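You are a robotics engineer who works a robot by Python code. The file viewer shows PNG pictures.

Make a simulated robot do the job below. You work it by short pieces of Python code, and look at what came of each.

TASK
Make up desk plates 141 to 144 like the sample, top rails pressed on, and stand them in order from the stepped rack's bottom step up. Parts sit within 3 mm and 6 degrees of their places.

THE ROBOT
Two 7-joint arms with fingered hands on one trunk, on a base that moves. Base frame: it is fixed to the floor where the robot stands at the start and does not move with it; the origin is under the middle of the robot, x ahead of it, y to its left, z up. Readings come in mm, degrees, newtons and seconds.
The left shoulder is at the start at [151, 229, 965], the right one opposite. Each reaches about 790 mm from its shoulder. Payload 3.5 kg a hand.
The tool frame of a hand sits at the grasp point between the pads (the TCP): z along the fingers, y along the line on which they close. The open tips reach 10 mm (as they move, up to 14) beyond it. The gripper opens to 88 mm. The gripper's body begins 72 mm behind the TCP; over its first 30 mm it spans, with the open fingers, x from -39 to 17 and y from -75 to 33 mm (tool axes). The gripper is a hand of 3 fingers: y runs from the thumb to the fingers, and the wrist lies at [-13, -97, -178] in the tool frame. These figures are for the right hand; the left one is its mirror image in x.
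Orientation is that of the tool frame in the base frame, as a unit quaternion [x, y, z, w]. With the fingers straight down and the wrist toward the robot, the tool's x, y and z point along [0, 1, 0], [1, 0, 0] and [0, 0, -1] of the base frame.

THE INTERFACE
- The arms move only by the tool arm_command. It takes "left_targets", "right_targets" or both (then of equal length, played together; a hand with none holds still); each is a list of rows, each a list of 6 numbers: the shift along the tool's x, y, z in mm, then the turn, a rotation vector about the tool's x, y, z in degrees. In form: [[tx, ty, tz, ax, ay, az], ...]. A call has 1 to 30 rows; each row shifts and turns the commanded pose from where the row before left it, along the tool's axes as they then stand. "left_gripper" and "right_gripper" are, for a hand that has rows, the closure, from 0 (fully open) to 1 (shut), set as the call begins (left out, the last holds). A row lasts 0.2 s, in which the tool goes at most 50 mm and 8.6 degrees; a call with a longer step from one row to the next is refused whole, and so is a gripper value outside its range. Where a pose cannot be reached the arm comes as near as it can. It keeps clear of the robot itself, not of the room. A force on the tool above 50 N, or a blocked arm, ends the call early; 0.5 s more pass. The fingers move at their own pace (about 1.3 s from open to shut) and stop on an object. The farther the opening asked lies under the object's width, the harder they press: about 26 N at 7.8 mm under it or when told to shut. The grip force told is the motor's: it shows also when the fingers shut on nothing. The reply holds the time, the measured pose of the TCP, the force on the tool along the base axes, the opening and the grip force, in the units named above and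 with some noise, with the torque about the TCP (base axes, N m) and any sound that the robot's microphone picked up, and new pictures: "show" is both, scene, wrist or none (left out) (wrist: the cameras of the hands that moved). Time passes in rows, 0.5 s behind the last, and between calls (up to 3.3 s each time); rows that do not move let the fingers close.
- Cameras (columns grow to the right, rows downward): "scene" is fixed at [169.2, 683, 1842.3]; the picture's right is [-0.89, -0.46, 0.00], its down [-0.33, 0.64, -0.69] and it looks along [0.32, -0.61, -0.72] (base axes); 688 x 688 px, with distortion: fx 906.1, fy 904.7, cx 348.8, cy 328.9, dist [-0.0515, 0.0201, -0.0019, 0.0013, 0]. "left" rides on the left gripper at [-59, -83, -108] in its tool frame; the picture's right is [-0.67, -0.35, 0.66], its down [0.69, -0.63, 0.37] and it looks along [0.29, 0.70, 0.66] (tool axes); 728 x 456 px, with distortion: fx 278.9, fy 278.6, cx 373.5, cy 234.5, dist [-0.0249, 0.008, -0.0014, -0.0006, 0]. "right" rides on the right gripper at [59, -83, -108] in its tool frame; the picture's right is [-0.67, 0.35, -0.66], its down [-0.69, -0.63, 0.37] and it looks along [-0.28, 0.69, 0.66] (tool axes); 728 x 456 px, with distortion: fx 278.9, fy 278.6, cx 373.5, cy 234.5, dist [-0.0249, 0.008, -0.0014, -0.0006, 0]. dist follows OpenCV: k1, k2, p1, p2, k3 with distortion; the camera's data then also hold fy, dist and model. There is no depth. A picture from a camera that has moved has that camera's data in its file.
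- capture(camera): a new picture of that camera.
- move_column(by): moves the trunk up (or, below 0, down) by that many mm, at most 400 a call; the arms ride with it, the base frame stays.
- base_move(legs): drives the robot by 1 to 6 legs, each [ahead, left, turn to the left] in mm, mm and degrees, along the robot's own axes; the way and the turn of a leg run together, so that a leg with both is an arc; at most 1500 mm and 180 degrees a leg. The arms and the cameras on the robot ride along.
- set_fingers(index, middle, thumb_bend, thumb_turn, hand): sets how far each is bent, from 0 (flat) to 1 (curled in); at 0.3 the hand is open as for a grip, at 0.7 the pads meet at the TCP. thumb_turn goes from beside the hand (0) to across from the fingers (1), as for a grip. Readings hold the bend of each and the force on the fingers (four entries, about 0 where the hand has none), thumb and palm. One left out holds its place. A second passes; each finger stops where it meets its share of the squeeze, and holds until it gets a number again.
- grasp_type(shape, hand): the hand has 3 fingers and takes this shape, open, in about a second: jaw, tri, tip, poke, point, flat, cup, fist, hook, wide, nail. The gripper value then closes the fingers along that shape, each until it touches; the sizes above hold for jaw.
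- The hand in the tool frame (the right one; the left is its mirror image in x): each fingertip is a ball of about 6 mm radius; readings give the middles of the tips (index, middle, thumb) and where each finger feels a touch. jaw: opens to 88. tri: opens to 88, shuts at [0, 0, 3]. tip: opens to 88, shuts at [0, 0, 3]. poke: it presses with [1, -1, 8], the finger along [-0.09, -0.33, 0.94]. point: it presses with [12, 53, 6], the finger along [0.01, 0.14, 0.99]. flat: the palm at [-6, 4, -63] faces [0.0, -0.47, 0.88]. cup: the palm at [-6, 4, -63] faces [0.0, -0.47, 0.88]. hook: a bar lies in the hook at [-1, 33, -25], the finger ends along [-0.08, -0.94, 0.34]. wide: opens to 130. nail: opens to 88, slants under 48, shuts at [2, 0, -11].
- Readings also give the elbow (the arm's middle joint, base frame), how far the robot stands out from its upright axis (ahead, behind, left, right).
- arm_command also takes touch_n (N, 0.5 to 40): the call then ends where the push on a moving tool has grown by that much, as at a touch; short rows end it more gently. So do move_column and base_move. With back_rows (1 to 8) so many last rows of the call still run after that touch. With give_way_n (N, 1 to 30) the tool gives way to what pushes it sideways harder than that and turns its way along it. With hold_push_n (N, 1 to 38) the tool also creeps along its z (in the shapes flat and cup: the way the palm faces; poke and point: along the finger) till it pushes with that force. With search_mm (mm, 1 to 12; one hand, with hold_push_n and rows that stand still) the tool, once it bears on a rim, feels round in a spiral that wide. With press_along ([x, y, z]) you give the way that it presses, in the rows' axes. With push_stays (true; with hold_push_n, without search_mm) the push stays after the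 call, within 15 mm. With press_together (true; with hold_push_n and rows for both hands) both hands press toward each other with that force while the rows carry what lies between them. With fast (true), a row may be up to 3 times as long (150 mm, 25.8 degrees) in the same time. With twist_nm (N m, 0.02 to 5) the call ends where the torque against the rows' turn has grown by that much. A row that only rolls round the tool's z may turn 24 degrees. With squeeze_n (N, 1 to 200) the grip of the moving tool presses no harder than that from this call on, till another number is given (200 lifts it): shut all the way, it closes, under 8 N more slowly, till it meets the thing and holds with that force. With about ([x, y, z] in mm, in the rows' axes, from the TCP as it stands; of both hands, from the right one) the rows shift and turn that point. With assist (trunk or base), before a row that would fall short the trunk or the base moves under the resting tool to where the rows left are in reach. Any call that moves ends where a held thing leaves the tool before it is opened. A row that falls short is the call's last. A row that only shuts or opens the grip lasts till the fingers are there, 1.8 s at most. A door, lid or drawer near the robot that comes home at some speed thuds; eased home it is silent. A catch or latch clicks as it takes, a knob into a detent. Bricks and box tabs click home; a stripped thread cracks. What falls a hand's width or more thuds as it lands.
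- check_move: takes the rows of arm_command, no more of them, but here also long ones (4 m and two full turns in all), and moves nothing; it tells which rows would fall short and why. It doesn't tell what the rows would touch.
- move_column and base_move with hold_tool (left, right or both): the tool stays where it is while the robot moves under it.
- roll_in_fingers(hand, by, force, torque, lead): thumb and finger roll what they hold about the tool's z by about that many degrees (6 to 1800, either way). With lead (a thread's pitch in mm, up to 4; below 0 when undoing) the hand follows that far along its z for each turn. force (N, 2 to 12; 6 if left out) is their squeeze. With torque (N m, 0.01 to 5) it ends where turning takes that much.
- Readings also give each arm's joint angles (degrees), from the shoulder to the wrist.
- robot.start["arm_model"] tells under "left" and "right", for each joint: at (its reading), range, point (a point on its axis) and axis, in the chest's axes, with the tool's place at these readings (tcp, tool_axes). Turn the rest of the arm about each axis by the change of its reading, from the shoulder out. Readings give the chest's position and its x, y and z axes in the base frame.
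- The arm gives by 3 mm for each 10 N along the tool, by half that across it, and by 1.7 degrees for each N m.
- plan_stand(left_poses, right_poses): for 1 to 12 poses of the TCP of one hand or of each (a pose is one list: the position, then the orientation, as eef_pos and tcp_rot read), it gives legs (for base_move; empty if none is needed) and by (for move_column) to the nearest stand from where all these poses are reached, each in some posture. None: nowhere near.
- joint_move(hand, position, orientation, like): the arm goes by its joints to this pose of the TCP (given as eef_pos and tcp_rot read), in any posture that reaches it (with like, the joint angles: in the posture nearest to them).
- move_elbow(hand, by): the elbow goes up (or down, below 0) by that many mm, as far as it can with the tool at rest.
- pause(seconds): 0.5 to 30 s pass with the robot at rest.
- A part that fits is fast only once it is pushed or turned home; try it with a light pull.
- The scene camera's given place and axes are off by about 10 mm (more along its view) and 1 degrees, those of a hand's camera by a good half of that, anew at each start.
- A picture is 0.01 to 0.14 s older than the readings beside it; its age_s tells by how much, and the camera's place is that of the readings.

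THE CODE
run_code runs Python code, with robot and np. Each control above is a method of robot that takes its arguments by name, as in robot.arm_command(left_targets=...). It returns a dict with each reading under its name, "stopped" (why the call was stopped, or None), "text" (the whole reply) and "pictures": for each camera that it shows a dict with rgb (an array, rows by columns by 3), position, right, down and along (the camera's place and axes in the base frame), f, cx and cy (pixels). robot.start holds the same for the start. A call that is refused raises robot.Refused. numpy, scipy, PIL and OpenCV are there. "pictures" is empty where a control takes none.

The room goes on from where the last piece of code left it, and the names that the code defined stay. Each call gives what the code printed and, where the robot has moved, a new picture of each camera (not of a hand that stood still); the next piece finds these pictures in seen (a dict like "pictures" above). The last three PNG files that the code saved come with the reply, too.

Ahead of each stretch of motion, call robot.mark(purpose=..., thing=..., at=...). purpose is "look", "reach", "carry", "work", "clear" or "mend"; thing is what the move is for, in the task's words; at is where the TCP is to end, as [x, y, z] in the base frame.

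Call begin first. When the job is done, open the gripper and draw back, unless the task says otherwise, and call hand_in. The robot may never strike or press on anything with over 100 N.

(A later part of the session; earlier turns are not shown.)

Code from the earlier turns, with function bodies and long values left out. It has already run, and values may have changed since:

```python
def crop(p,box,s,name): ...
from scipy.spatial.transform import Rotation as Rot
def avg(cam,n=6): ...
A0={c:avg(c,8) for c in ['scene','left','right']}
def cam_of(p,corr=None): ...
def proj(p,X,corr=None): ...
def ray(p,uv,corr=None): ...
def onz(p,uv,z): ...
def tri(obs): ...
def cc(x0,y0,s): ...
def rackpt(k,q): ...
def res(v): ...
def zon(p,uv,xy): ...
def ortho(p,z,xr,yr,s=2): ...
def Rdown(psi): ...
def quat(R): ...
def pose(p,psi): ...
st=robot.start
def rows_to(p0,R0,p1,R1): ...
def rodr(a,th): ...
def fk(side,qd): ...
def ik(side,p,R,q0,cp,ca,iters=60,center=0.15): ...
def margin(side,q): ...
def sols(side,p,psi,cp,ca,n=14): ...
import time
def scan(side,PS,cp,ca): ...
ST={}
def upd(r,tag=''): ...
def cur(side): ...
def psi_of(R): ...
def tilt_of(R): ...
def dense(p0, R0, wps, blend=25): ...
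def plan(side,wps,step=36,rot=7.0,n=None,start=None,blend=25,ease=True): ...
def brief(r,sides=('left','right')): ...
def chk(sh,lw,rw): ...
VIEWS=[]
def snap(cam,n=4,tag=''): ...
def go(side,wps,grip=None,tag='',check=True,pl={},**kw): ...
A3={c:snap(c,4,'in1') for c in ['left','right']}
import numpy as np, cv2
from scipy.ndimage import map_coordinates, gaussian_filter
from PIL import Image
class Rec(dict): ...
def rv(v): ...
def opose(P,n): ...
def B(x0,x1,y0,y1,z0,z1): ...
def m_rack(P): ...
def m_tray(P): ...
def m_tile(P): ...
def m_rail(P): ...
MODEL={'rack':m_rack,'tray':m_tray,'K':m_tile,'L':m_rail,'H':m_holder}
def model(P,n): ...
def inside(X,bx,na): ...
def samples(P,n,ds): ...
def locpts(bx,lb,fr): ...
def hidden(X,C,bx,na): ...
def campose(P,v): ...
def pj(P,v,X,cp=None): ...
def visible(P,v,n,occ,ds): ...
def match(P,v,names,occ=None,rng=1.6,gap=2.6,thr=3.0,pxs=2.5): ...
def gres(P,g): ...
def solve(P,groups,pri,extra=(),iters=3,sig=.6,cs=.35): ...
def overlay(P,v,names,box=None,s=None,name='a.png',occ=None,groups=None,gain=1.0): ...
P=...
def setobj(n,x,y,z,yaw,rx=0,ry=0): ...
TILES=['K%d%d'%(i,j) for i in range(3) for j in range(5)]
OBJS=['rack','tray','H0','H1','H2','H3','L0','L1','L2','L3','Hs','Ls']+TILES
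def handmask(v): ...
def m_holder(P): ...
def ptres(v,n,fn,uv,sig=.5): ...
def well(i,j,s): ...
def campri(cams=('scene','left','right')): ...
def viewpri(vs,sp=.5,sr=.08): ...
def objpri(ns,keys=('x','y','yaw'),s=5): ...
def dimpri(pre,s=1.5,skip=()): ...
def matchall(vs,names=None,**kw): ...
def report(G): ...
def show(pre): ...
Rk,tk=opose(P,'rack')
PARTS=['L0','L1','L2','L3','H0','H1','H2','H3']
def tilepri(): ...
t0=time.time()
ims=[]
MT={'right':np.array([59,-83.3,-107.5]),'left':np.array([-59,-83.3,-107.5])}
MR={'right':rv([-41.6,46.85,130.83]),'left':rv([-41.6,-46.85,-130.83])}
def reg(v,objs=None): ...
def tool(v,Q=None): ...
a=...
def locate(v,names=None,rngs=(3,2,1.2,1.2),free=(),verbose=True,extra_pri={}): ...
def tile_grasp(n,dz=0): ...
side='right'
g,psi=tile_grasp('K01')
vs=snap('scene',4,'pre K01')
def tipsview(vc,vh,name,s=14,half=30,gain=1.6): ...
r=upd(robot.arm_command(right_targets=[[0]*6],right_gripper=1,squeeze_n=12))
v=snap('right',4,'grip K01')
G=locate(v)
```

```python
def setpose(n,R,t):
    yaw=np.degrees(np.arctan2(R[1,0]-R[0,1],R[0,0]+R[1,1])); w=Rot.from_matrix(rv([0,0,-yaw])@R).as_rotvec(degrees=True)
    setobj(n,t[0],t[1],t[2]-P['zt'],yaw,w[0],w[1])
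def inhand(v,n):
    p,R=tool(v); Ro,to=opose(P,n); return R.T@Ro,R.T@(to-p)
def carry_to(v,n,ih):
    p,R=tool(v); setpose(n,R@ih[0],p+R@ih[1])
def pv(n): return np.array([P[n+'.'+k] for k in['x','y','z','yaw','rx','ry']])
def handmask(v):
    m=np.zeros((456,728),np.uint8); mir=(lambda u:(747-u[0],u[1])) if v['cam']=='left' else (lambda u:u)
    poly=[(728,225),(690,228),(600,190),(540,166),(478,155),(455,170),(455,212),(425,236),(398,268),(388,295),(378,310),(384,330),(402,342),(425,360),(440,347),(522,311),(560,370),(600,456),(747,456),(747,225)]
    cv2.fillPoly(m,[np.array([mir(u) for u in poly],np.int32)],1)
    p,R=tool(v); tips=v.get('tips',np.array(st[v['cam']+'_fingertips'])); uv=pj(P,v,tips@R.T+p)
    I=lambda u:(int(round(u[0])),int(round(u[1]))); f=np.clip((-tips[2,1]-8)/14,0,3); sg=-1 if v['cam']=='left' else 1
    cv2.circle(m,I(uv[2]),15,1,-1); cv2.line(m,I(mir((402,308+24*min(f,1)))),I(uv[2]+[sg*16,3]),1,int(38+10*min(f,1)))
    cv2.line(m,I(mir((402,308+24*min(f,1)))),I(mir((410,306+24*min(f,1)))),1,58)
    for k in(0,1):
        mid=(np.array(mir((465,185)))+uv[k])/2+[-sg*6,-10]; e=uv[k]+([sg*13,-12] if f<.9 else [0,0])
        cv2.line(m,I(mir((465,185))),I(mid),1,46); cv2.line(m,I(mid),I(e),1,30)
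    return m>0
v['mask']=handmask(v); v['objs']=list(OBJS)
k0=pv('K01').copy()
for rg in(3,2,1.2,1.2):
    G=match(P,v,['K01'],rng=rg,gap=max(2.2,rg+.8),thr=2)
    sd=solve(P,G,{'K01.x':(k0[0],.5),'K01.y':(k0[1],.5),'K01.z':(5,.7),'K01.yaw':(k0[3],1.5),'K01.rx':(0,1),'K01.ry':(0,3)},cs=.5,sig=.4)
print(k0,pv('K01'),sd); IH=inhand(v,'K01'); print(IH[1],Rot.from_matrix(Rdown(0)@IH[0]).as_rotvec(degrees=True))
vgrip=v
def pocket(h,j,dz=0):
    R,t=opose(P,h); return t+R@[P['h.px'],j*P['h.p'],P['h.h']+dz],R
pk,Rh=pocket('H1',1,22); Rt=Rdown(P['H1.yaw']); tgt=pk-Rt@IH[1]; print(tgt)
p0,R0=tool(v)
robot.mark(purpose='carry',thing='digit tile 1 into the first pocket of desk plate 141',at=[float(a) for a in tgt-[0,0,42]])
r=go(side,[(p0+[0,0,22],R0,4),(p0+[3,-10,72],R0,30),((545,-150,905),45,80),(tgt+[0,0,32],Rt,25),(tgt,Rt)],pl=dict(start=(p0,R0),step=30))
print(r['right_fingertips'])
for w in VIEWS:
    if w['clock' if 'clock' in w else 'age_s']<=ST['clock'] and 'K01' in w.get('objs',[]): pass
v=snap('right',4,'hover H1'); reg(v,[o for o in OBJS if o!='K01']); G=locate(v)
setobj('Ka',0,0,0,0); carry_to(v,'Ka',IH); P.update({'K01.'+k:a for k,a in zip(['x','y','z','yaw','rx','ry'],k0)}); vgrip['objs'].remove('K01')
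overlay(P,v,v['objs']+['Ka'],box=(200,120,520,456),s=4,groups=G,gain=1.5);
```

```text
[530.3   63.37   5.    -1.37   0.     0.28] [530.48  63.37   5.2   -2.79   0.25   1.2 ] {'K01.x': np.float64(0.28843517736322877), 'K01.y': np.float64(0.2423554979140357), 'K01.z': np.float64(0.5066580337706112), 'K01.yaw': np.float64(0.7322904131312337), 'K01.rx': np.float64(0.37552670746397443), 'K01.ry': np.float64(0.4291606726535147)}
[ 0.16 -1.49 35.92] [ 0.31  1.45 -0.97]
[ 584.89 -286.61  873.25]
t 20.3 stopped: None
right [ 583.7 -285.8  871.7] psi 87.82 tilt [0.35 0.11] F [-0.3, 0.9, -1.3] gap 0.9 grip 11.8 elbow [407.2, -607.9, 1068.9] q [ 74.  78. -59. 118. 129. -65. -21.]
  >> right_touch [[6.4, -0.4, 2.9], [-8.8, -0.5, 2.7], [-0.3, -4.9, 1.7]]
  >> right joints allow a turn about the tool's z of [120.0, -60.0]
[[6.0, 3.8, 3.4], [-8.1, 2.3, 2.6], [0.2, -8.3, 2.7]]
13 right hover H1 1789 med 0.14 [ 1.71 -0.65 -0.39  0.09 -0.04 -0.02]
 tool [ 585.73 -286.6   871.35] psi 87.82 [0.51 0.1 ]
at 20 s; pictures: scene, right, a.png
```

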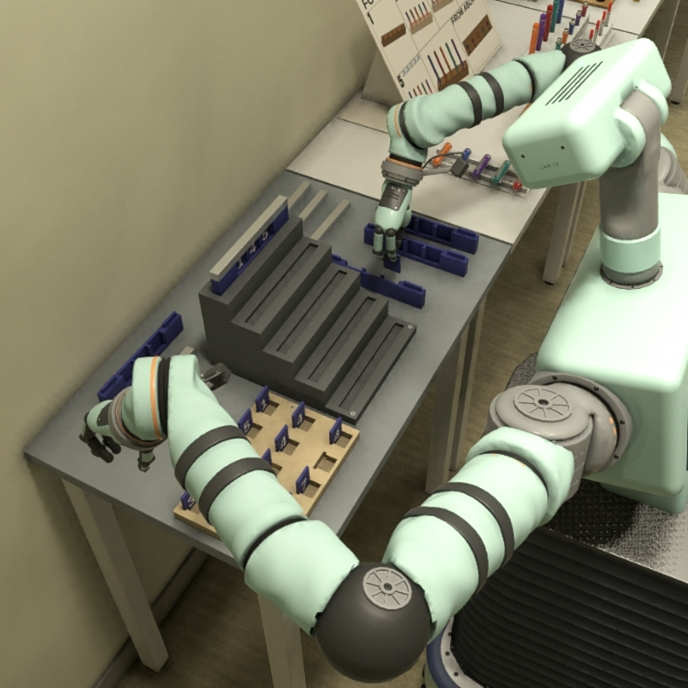

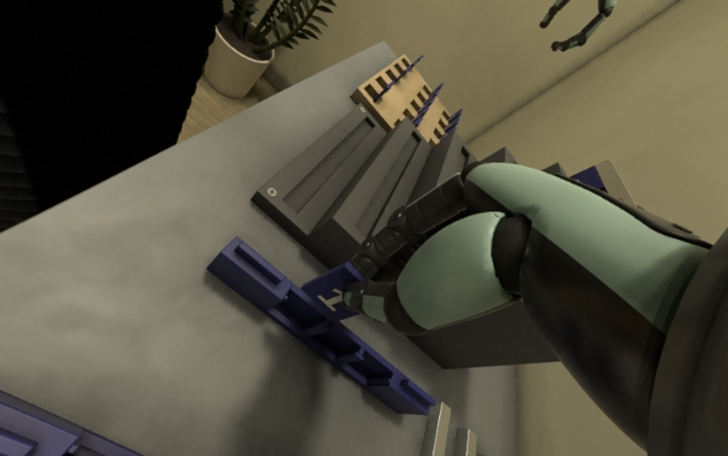

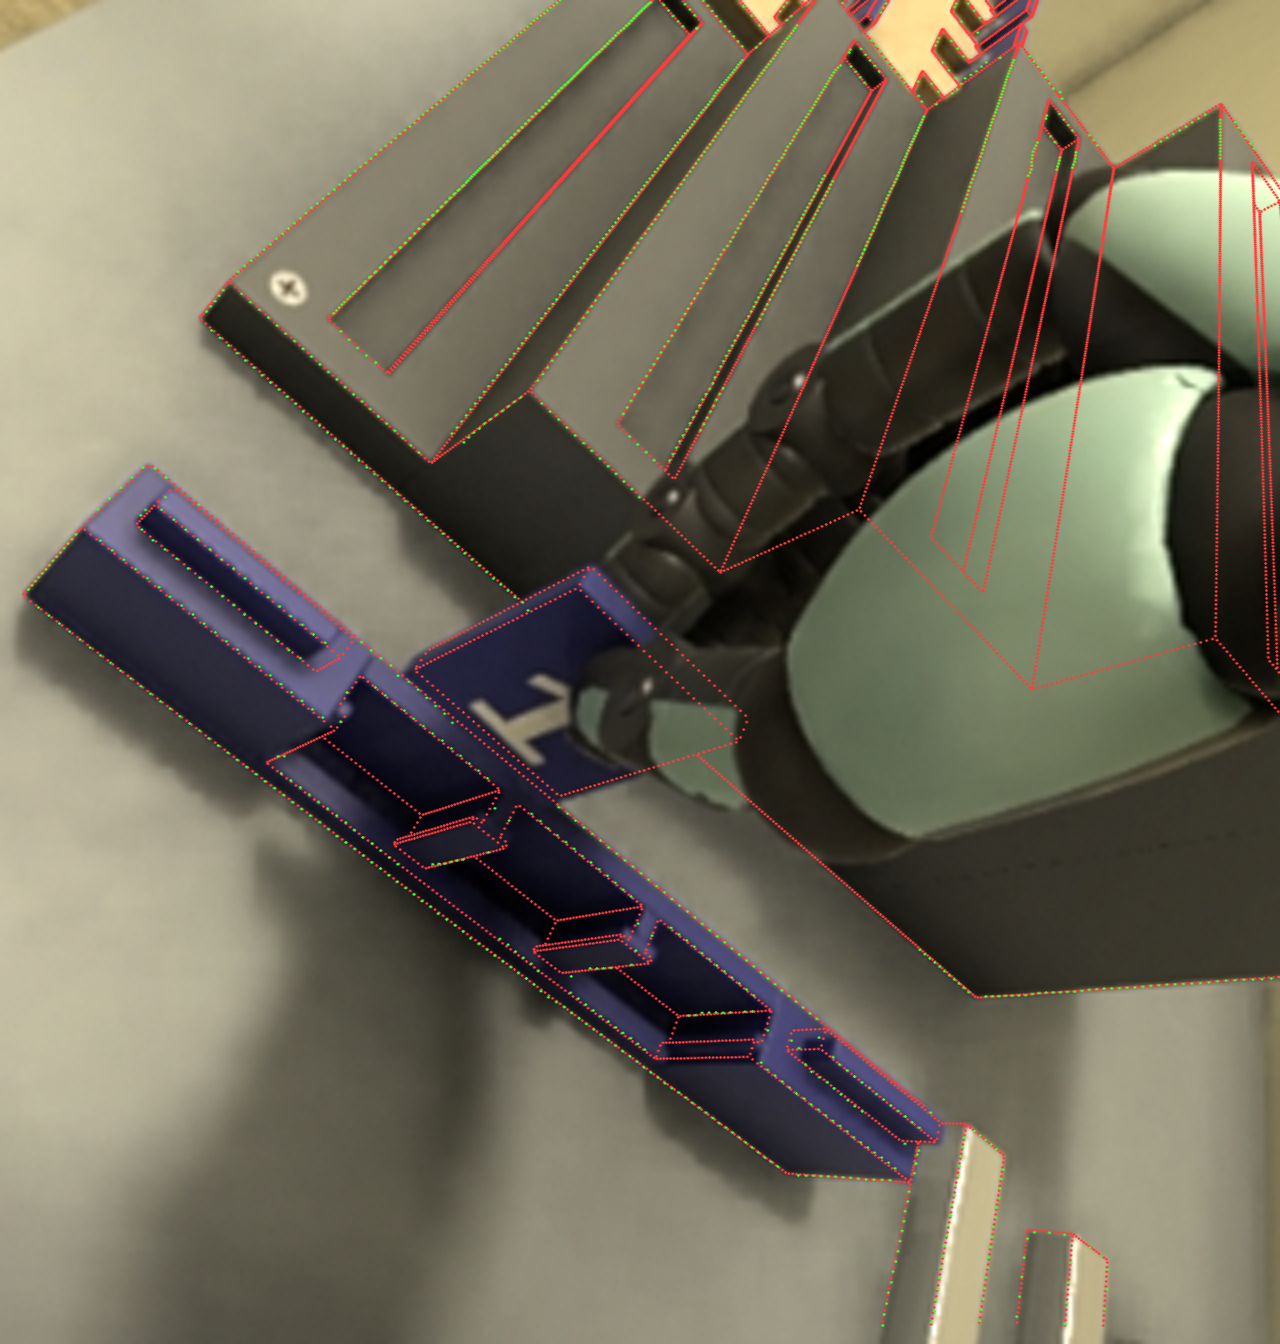

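```python
def bright(p,box,s,name,gain=2.2,gam=.8):
    x0,y0,x1,y1=box; im=(np.clip(p['f32'][y0:y1,x0:x1]*gain/255,0,1)**gam*255) if 'f32' in p else (np.clip(p['rgb'][y0:y1,x0:x1]*gain/255.,0,1)**gam*255)
    im=np.clip(cv2.resize(im.astype(np.float32),None,fx=s,fy=s,interpolation=cv2.INTER_CUBIC),0,255).astype(np.uint8)
    if name: Image.fromarray(im).save(name)
    return im
v['rgb']=avg('right',12)['rgb']; v.pop('sm',None)
bright(v,(260,250,410,400),9,'a.png'); 
vs=snap('scene',6,'hover H1'); reg(vs,[])
bright(vs,(355,235,435,315),14,'b.png',1.8)
```

```text
at 20 s; pictures: a.png, b.png
```

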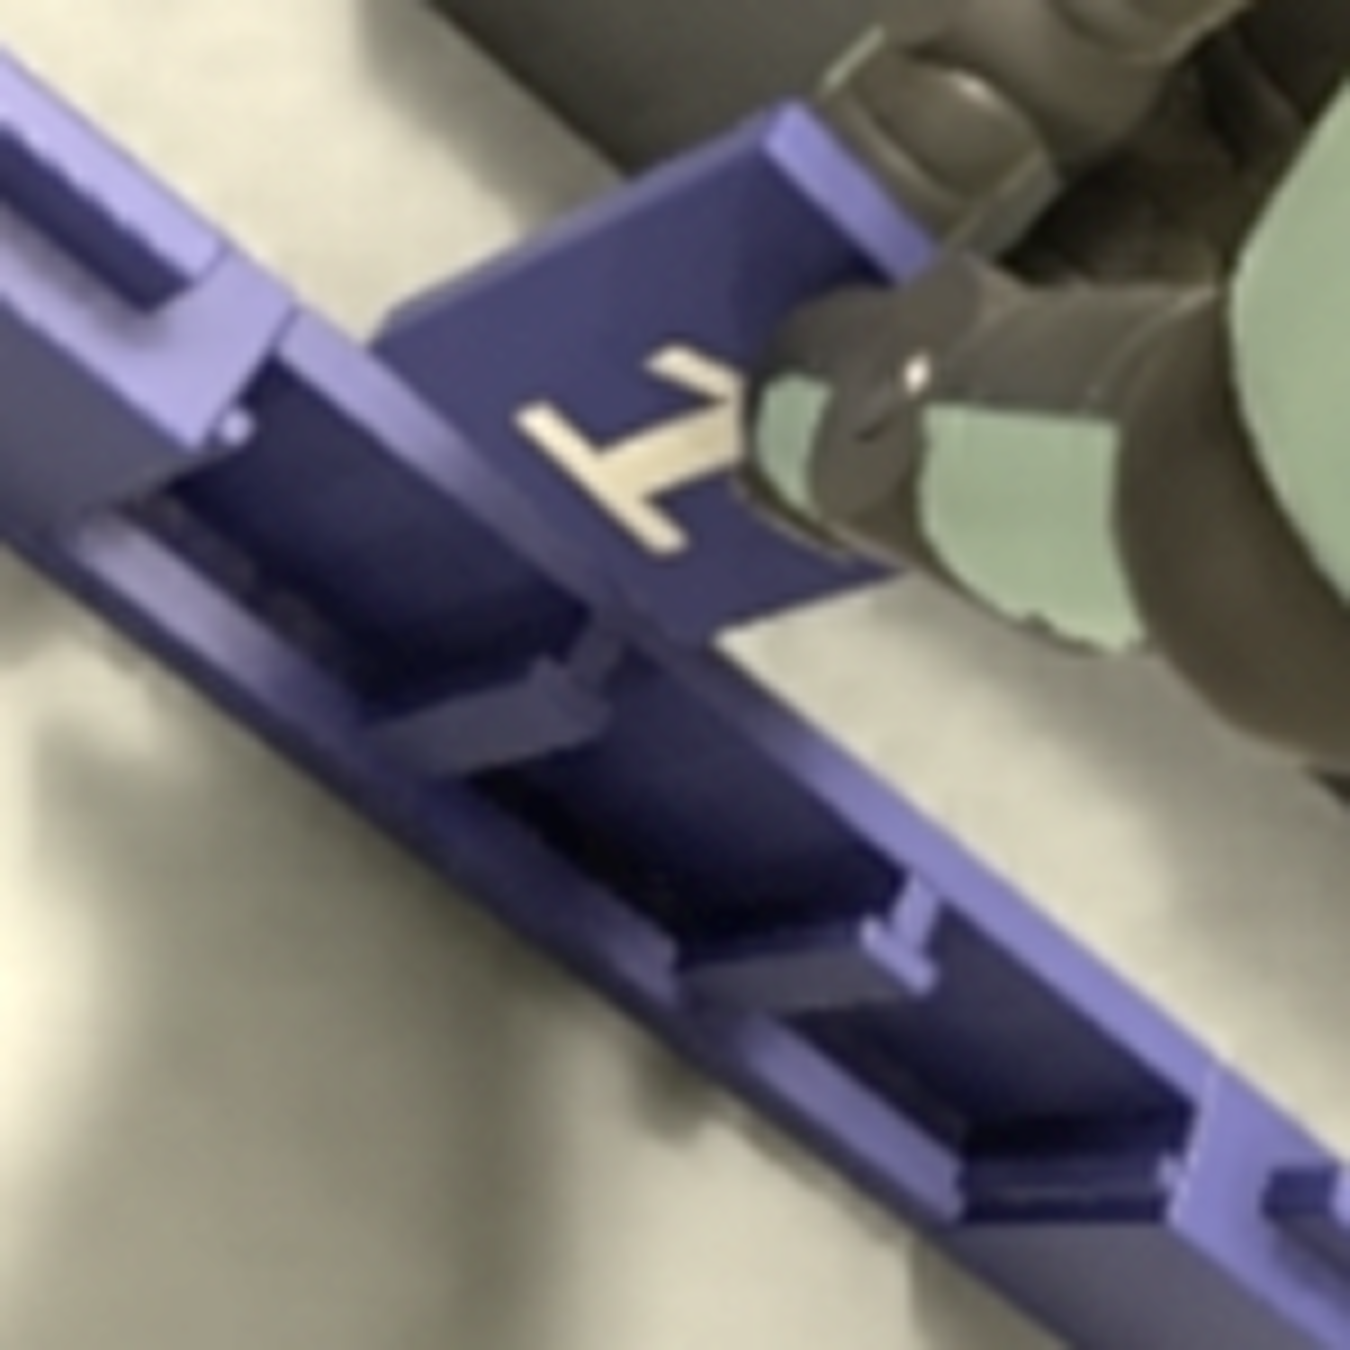

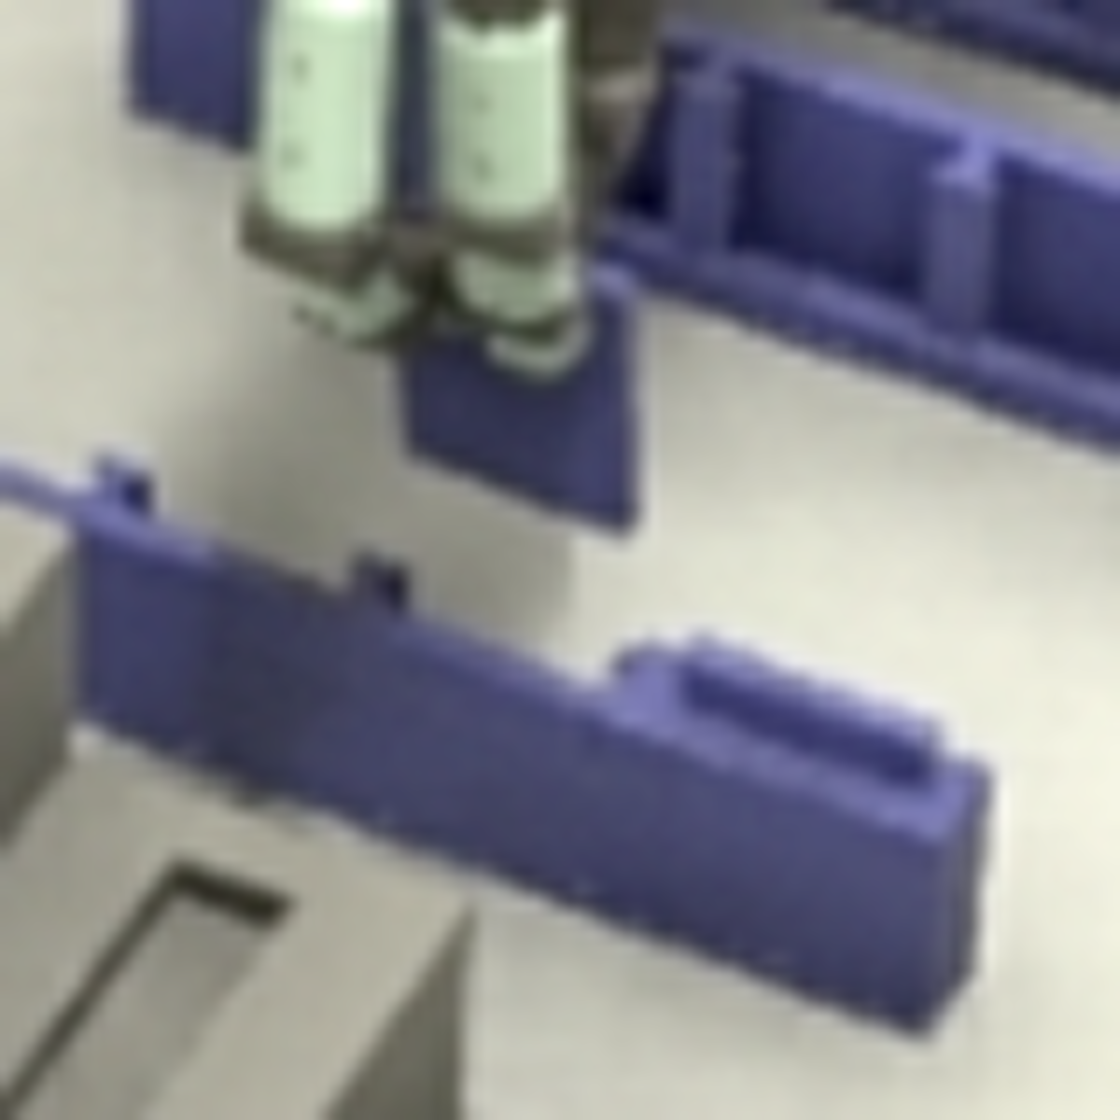

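```python
def m_holder(P):
    T,L,H=P['h.t']/2,P['h.l']/2,P['h.h']; f=P['h.f']; f0=P['h.f0']; p=P['h.p']; xb=P['h.px']+P['h.pt']/2; xf=P['h.px']-P['h.pt']/2; pw=P['h.pw']/2; ww=P['h.ww']/2; hd=P['h.hd']; fx=P['h.fx']
    a=[B(-T,T,-L,L,0,f0),B(xb,T,-p-pw,p+pw,f0,P['h.hb']),B(-T,xf,-p-pw,p+pw,f0,f)]
    for sg in(-1,1):
        Y=lambda u,w:sorted([sg*u,sg*w])
        a.append(B(P['h.gx']-P['h.gw']/2,P['h.gx']+P['h.gw']/2,*Y(P['h.g0'],P['h.g1']),H,H+P['h.gh']))
        a.append(B(-T,T,*Y(p+pw,L),f0,H)); a.append(B(fx,xf,*Y(p+ww,p+pw),f,hd))
        a.append(B(xf,xb,*Y(pw,p-pw),f0,hd)); a.append(B(fx,xf,*Y(ww,p-ww),f,hd))
    return a,[]
MODEL['H']=m_holder
P.update({'h.f0':3.,'h.hd':32.,'h.hb':32.,'h.g0':59.,'h.gh':7.,'h.px':0.,'h.pt':5.4,'h.pw':31.2,'h.fx':-4.6})
vh=v
for it in range(6):
    G=matchall(VIEWS,['rack','tray']+PARTS+TILES,rng=1.6 if it<3 else 1.2,gap=2.6 if it<3 else 2.2,thr=2.5)
    pr={**campri(),**viewpri(VIEWS),**objpri(['rack','tray']+PARTS),**tilepri(),**dimpri(('r.','t.'),.5),**dimpri(('l.','k.','h.'),.5,('h.f0',)),'zt':(P['zt'],5)}
    sd=solve(P,G,pr,cs=.6 if it<3 else .3,iters=2)
report(G)
for k in ['zt','r.','t.','l.','k.','h.','left','right','scene','rack','tray']+PARTS: show(k)
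print({k:round(float(sd[k]),2) for k in sd if k.startswith(('right','h.','zt'))})
overlay(P,vh,['H1'],box=(260,250,410,400),s=9,groups=G,gain=2.5);
overlay(P,vh,['H1'],box=(200,230,300,320),s=12,groups=G,gain=2,name='b.png');
```

```text
1 left start 1767 med 0.08 [ 0.17  0.34 -0.21  0.03 -0.    0.01]
2 right start 1747 med 0.09 [-0.56 -0.05  0.24  0.03  0.05 -0.01]
3 scene up 2131 med 0.08 [0. 0. 0. 0. 0. 0.]
4 left up 1347 med 0.08 [-0.58 -0.19  0.63 -0.07  0.01 -0.01]
5 right up 1622 med 0.08 [ 0.3  -0.14 -0.2  -0.    0.03 -0.07]
6 left stand1 1363 med 0.11 [ 0.    0.01 -0.56  0.04  0.02 -0.03]
7 right stand1 837 med 0.08 [ 0.12  0.16 -0.23  0.04  0.01 -0.03]
8 left in1 640 med 0.13 [ 0.3  -0.04  0.14  0.   -0.02  0.04]
9 right in1 2170 med 0.08 [ 0.33 -0.18  0.51 -0.03 -0.01  0.06]
10 right pre K01 2142 med 0.08 [ 0.35  0.13  0.37 -0.01  0.02  0.05]
12 right grip K01 1964 med 0.11 [-0.41  0.39 -0.51 -0.02  0.    0.01]
13 right hover H1 1855 med 0.12 [ 0.44 -0.08 -0.19  0.08 -0.01 -0.02]
zt=782.88
r.dx=49.96 r.dz=35.01 r.w=207.72 r.h=15.14 r.dlast=49.48 r.sx=24.80 r.sw=15.53 r.sl=189.25 r.sd=6.32
t.h=17.34 t.x0=26.23 t.x1=131.72 t.y0=24.05 t.px=60.07 t.py=45.97 t.wl=21.41 t.ww=25.06 t.d=12.67 t.st=5.41 t.sw=31.40
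l.w=14.90 l.l=187.62 l.h=12.55
k.t=3.82 k.w=29.44 k.h=39.02
h.t=13.87 h.l=187.26 h.h=33.03 h.g0=57.93 h.g1=89.29 h.gx=0.13 h.gw=3.56 h.gh=8.41 h.p=33.97 h.px=-0.01 h.pt=4.92 h.pw=31.01 h.ww=26.73 h.f=6.98 h.fx=-4.78 h.f0=3.00 h.hd=32.94 h.hb=32.98
left.0=-1.95 left.1=4.91 left.2=-2.65 left.3=-0.45 left.4=0.07 left.5=0.23 left.f=-0.01 left.cx=-0.17 left.cy=-0.58
right.0=3.86 right.1=2.18 right.2=5.03 right.3=-0.38 right.4=-0.12 right.5=0.15 right.f=0.02 right.cx=-0.50 right.cy=-0.01
scene.0=-1.83 scene.1=-1.50 scene.2=7.85 scene.3=-0.98 scene.4=0.45 scene.5=0.84 scene.f=-0.04 scene.cx=0.03 scene.cy=-0.07
rack.x=514.55 rack.y=-126.43 rack.z=0.00 rack.yaw=-1.49 rack.rx=0.00 rack.ry=0.00
tray.x=528.61 tray.y=17.31 tray.z=0.00 tray.yaw=-1.55 tray.rx=0.00 tray.ry=0.00
L0.x=809.02 L0.y=57.44 L0.z=0.00 L0.yaw=-1.47 L0.rx=0.00 L0.ry=0.00
L1.x=752.53 L1.y=-366.88 L1.z=0.00 L1.yaw=-2.56 L1.rx=0.00 L1.ry=0.00
L2.x=799.15 L2.y=-372.93 L2.z=0.00 L2.yaw=-0.51 L2.rx=0.00 L2.ry=0.00
L3.x=837.95 L3.y=-382.37 L3.z=0.00 L3.yaw=-0.23 L3.rx=0.00 L3.ry=0.00
H0.x=856.23 H0.y=20.64 H0.z=0.00 H0.yaw=-2.56 H0.rx=0.00 H0.ry=0.00
H1.x=618.07 H1.y=-288.88 H1.z=0.00 H1.yaw=87.85 H1.rx=0.00 H1.ry=0.00
H2.x=583.51 H2.y=-386.78 H2.z=0.00 H2.yaw=-91.36 H2.rx=0.00 H2.ry=0.00
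H3.x=587.88 H3.y=-445.16 H3.z=0.00 H3.yaw=-90.39 H3.rx=0.00 H3.ry=0.00
{'right.0': 1.37, 'right.1': 0.81, 'right.2': 1.39, 'right.3': 0.05, 'right.4': 0.04, 'right.5': 0.04, 'right.cx': 0.17, 'right.cy': 0.16, 'right.f': 0.07, 'h.t': 0.05, 'h.l': 0.18, 'h.h': 0.11, 'h.g0': 0.16, 'h.g1': 0.21, 'h.gx': 0.09, 'h.gw': 0.15, 'h.gh': 0.2, 'h.p': 0.09, 'h.px': 0.06, 'h.pt': 0.11, 'h.pw': 0.22, 'h.ww': 0.16, 'h.f': 0.14, 'h.fx': 0.12, 'h.hd': 0.29, 'h.hb': 0.11, 'zt': 2.07}
at 20 s; pictures: a.png, b.png
```

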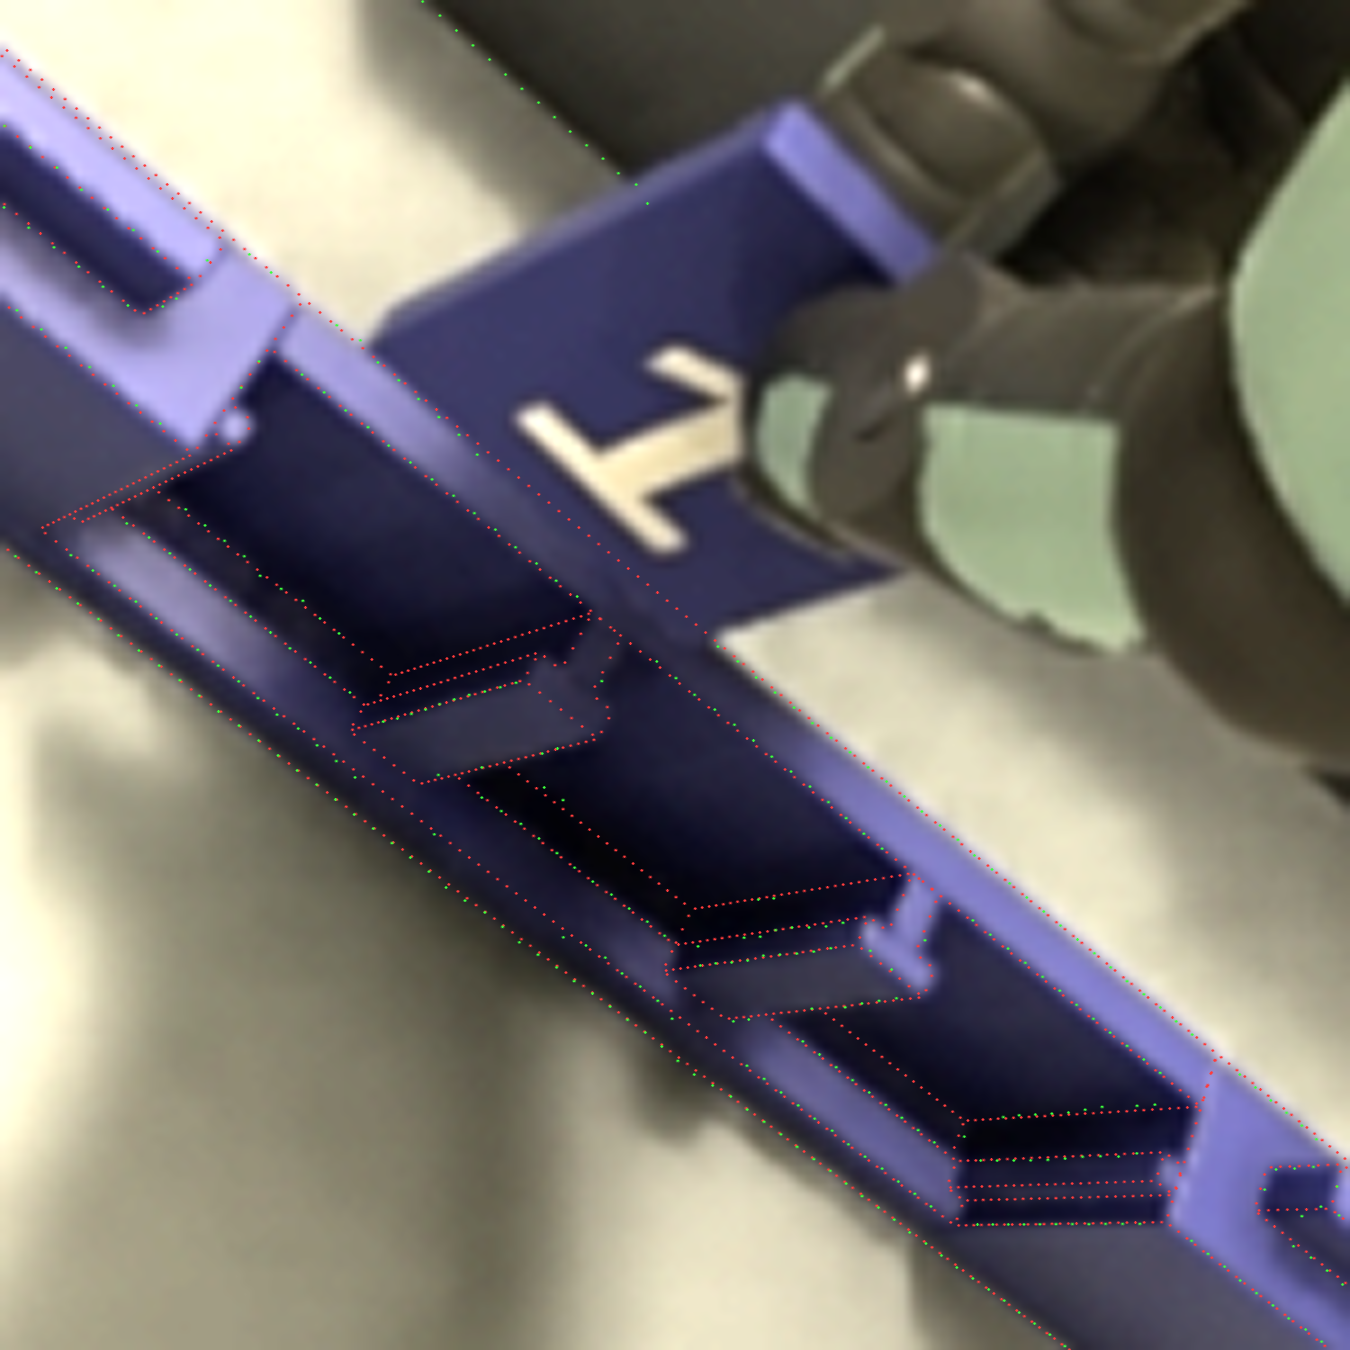

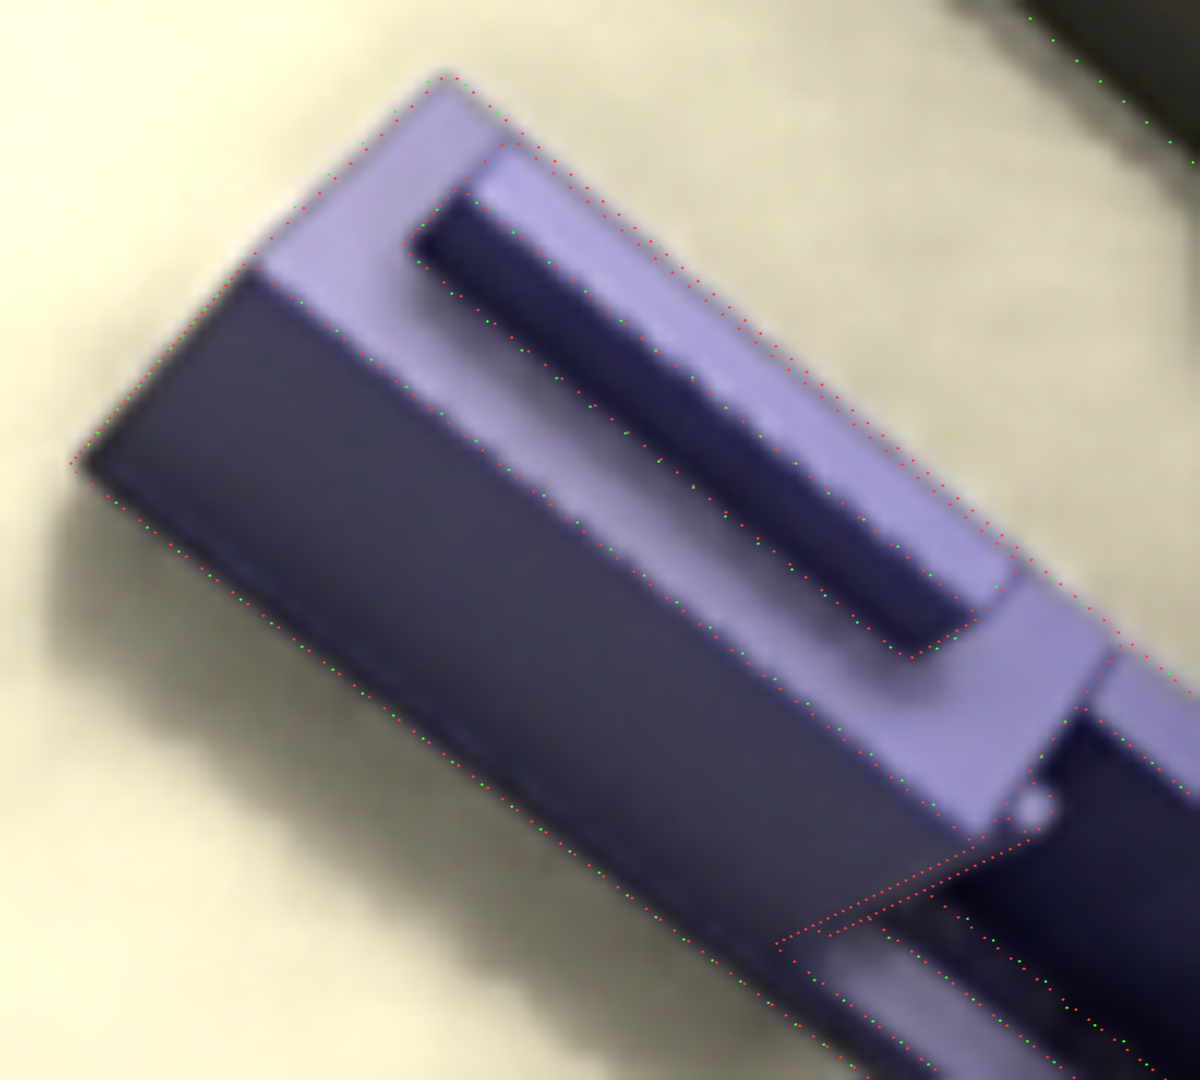

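```python
def scenemask(vs,vh):
    m=np.zeros(vs['rgb'].shape[:2],np.uint8); p,R=tool(vh); sg=1 if vh['cam']=='right' else -1; I=lambda u:(int(round(u[0])),int(round(u[1])))
    C=campose(P,vs)[1]; k=vs['f']/np.linalg.norm(p-C)
    for i,t in enumerate(vh['tips']):
        mid=t+[0,(12 if i<2 else -14),-22]; top=np.array([t[0],26 if i<2 else -36,-60]); U=pj(P,vs,np.array([t,mid,top])@R.T+p)
        cv2.line(m,I(U[0]),I(U[1]),1,int(2*7.5*k)); cv2.line(m,I(U[1]),I(U[2]),1,int(2*11*k))
    U=pj(P,vs,np.array([[-10,-15,-80],[-13,-97,-178],[59,-83,-108]])*[sg,1,1]@R.T+p); cv2.line(m,I(U[0]),I(U[1]),1,int(2*50*k)); cv2.circle(m,I(U[2]),int(28*k),1,-1)
    return m>0
def drop(G,fn):
    out=[]
    for g in G:
        k=fn(g); 
        if k.any(): out.append({a:(b[k] if isinstance(b,np.ndarray) else b) for a,b in g.items()})
    return out
def nochamfer(g): return ~((g['ax']==2)&(g['fr'][:,2]<.1))&~((g['ax']==1)&(g['fr'][:,2]<.01)&(np.abs(g['fr'][:,1]-.5)>.4))
def fit_held(n,views,occ,sig=(.8,.8,.4,1.5,1,2),rngs=(2.5,1.8,1.2,1.2),thr=2,filt=nochamfer,extra=()):
    k0=pv(n).copy(); keys=['x','y','z','yaw','rx','ry']
    for rg in rngs:
        G=[]
        for w in views: G+=match(P,w,[n],occ=occ,rng=rg if w['cam']!='scene' else min(rg,1.3),gap=max(2.0,rg+.6) if w['cam']!='scene' else 1.6,thr=thr,pxs=1.5)
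        G=drop(G,filt)
        sd=solve(P,G,{n+'.'+k:(k0[i],sig[i]) for i,k in enumerate(keys)},extra,cs=max(.3,rg/3),sig=.4)
    print(n,'from',k0,'to',pv(n),'sd',np.array(list(sd.values())),[(g['v']['cam'],len(g['m']),round(float(np.median(np.abs(gres(P,g)))),2)) for g in G]); return G
def rel(n,h,j):
    pk,Rh=pocket(h,j); R,t=opose(P,n); return Rh.T@(t-pk),Rot.from_matrix(Rh.T@R).as_rotvec(degrees=True)
vs['mask']=scenemask(vs,vh); vs['objs']=['H1','rack']
Gs=matchall([vs],rng=1.2,gap=2.2); print('scene res',[(g['n'],np.median(gres(P,g)),np.median(np.abs(gres(P,g)))) for g in Gs])
carry_to(vh,'Ka',IH); G=fit_held('Ka',[vh],['H1']); print(rel('Ka','H1',1))
carry_to(vh,'Ka',IH); G=fit_held('Ka',[vh,vs],['H1']); print(rel('Ka','H1',1)); print(inhand(vh,'Ka')[1])
a=overlay(P,vh,['Ka'],occ=['H1'],box=(290,250,380,330),s=10,groups=G,gain=2.5,name=None); b=overlay(P,vs,['Ka'],occ=['H1'],box=(372,243,412,283),s=20,groups=G,gain=1.8,name=None)
Image.fromarray(np.hstack([a,b])).save('a.png')
```

```text
scene res [('H1', np.float64(0.02621652632952111), np.float64(0.12182761058210861)), ('rack', np.float64(0.009863839298503676), np.float64(0.05676407199351372))]
Ka from [ 584.1  -287.22   52.69   86.86    0.46    0.96] to [ 585.45 -287.1    53.46   83.08   -0.88   -1.5 ] sd [0.16 0.19 0.34 0.41 0.21 0.19] [('right', 94, 0.16)]
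(array([ 0.57, -1.32, 20.43]), array([-0.94, -1.46, -4.76]))
Ka from [ 584.1  -287.22   52.69   86.86    0.46    0.96] to [ 585.62 -287.08   53.39   82.86   -1.58   -1.39] sd [0.18 0.19 0.34 0.45 0.33 0.2 ] [('right', 76, 0.19)]
(array([ 0.59, -1.49, 20.36]), array([-1.63, -1.32, -4.99]))
[-1.36 -1.29 35.22]
at 20 s; pictures: a.png
```

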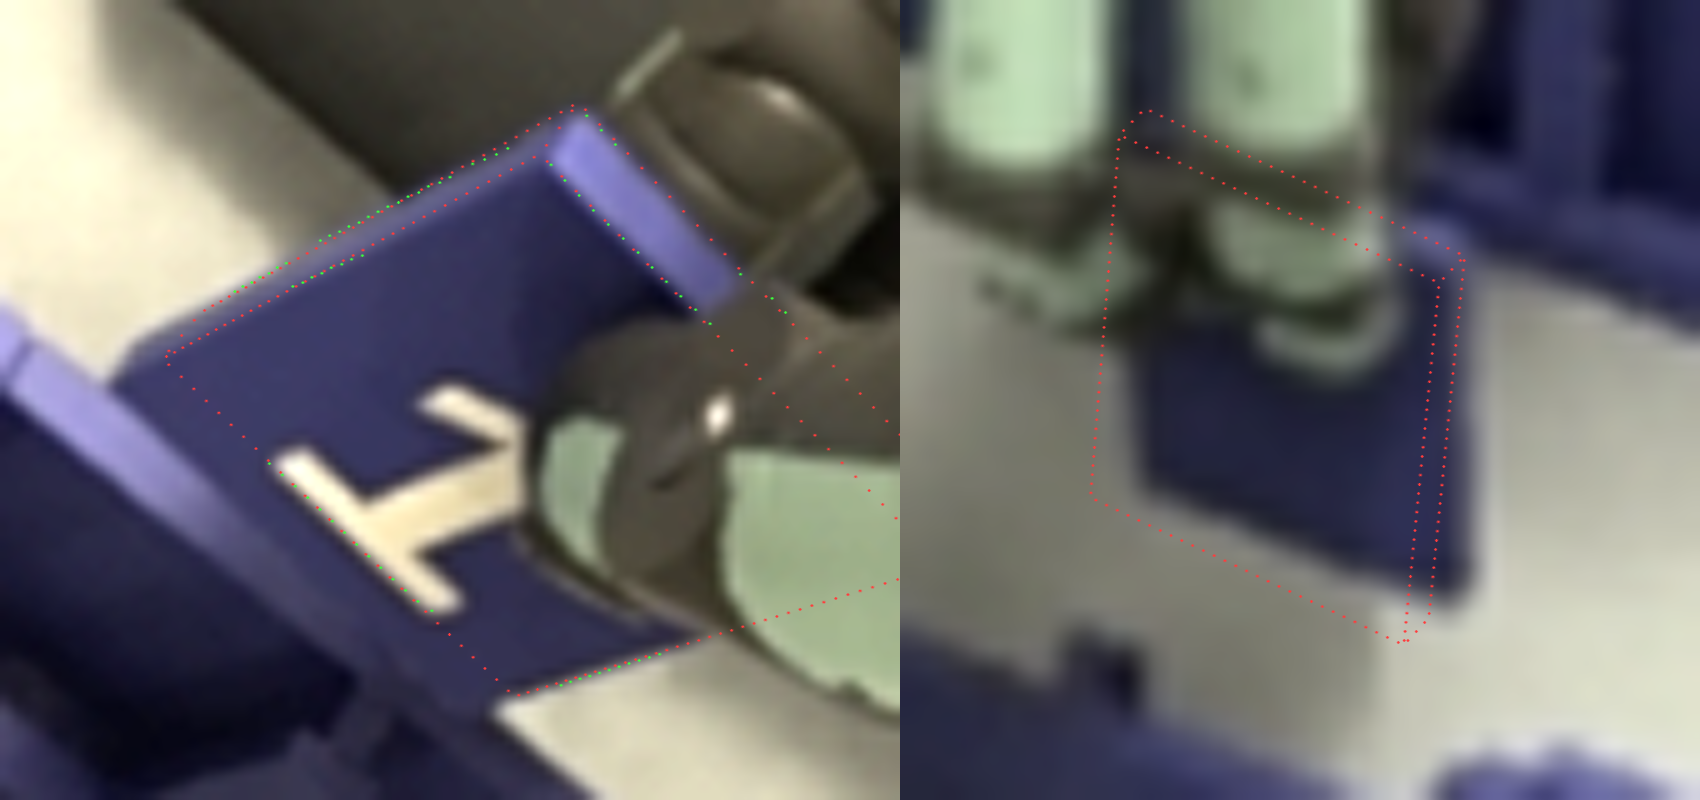

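```python
YS=np.arange(14,-14.01,-.25); ZS=np.arange(32,2,-.25)
def facepts(Q,n,Y,Z):
    R,t=opose(Q,n); return np.stack([np.full(Y.size,-Q['k.t']/2),Y.ravel(),Z.ravel()],1)@R.T+t
def lum(v):
    if 'lum' not in v: v['lum']=gaussian_filter(v['rgb'][...,:2].astype(np.float32).mean(2),.4)
    return v['lum']
def rect(v,n):
    Y,Z=np.meshgrid(YS,ZS); uv=pj(P,v,facepts(P,n,Y,Z)); return map_coordinates(lum(v),[uv[:,1],uv[:,0]],order=3).reshape(Y.shape)
vp=[w for w in VIEWS if w['tag']=='pre K01' and w['cam']=='right'][0]
TPL={}; ims=[]
for d,ns in {'1':['K03','K13'],'4':['K04','K23'],'2':['K14'],'3':['K24']}.items():
    T=[]
    for n in ns:
        for w in(vp,vgrip):
            a=rect(w,n); c=a[20:-12,16:-16]; a=(a-np.percentile(c,30))/(np.percentile(c,97)-np.percentile(c,30)); T.append(a); ims.append(a)
    TPL[d]=np.mean(T,0)
ims=[np.clip(a*200+20,0,255).astype(np.uint8) for a in ims]
Image.fromarray(cv2.resize(np.vstack([np.hstack(ims[:6]),np.hstack(ims[6:])]),None,fx=2,fy=2)).save('a.png')
```

```text
at 20 s; pictures: a.png
```

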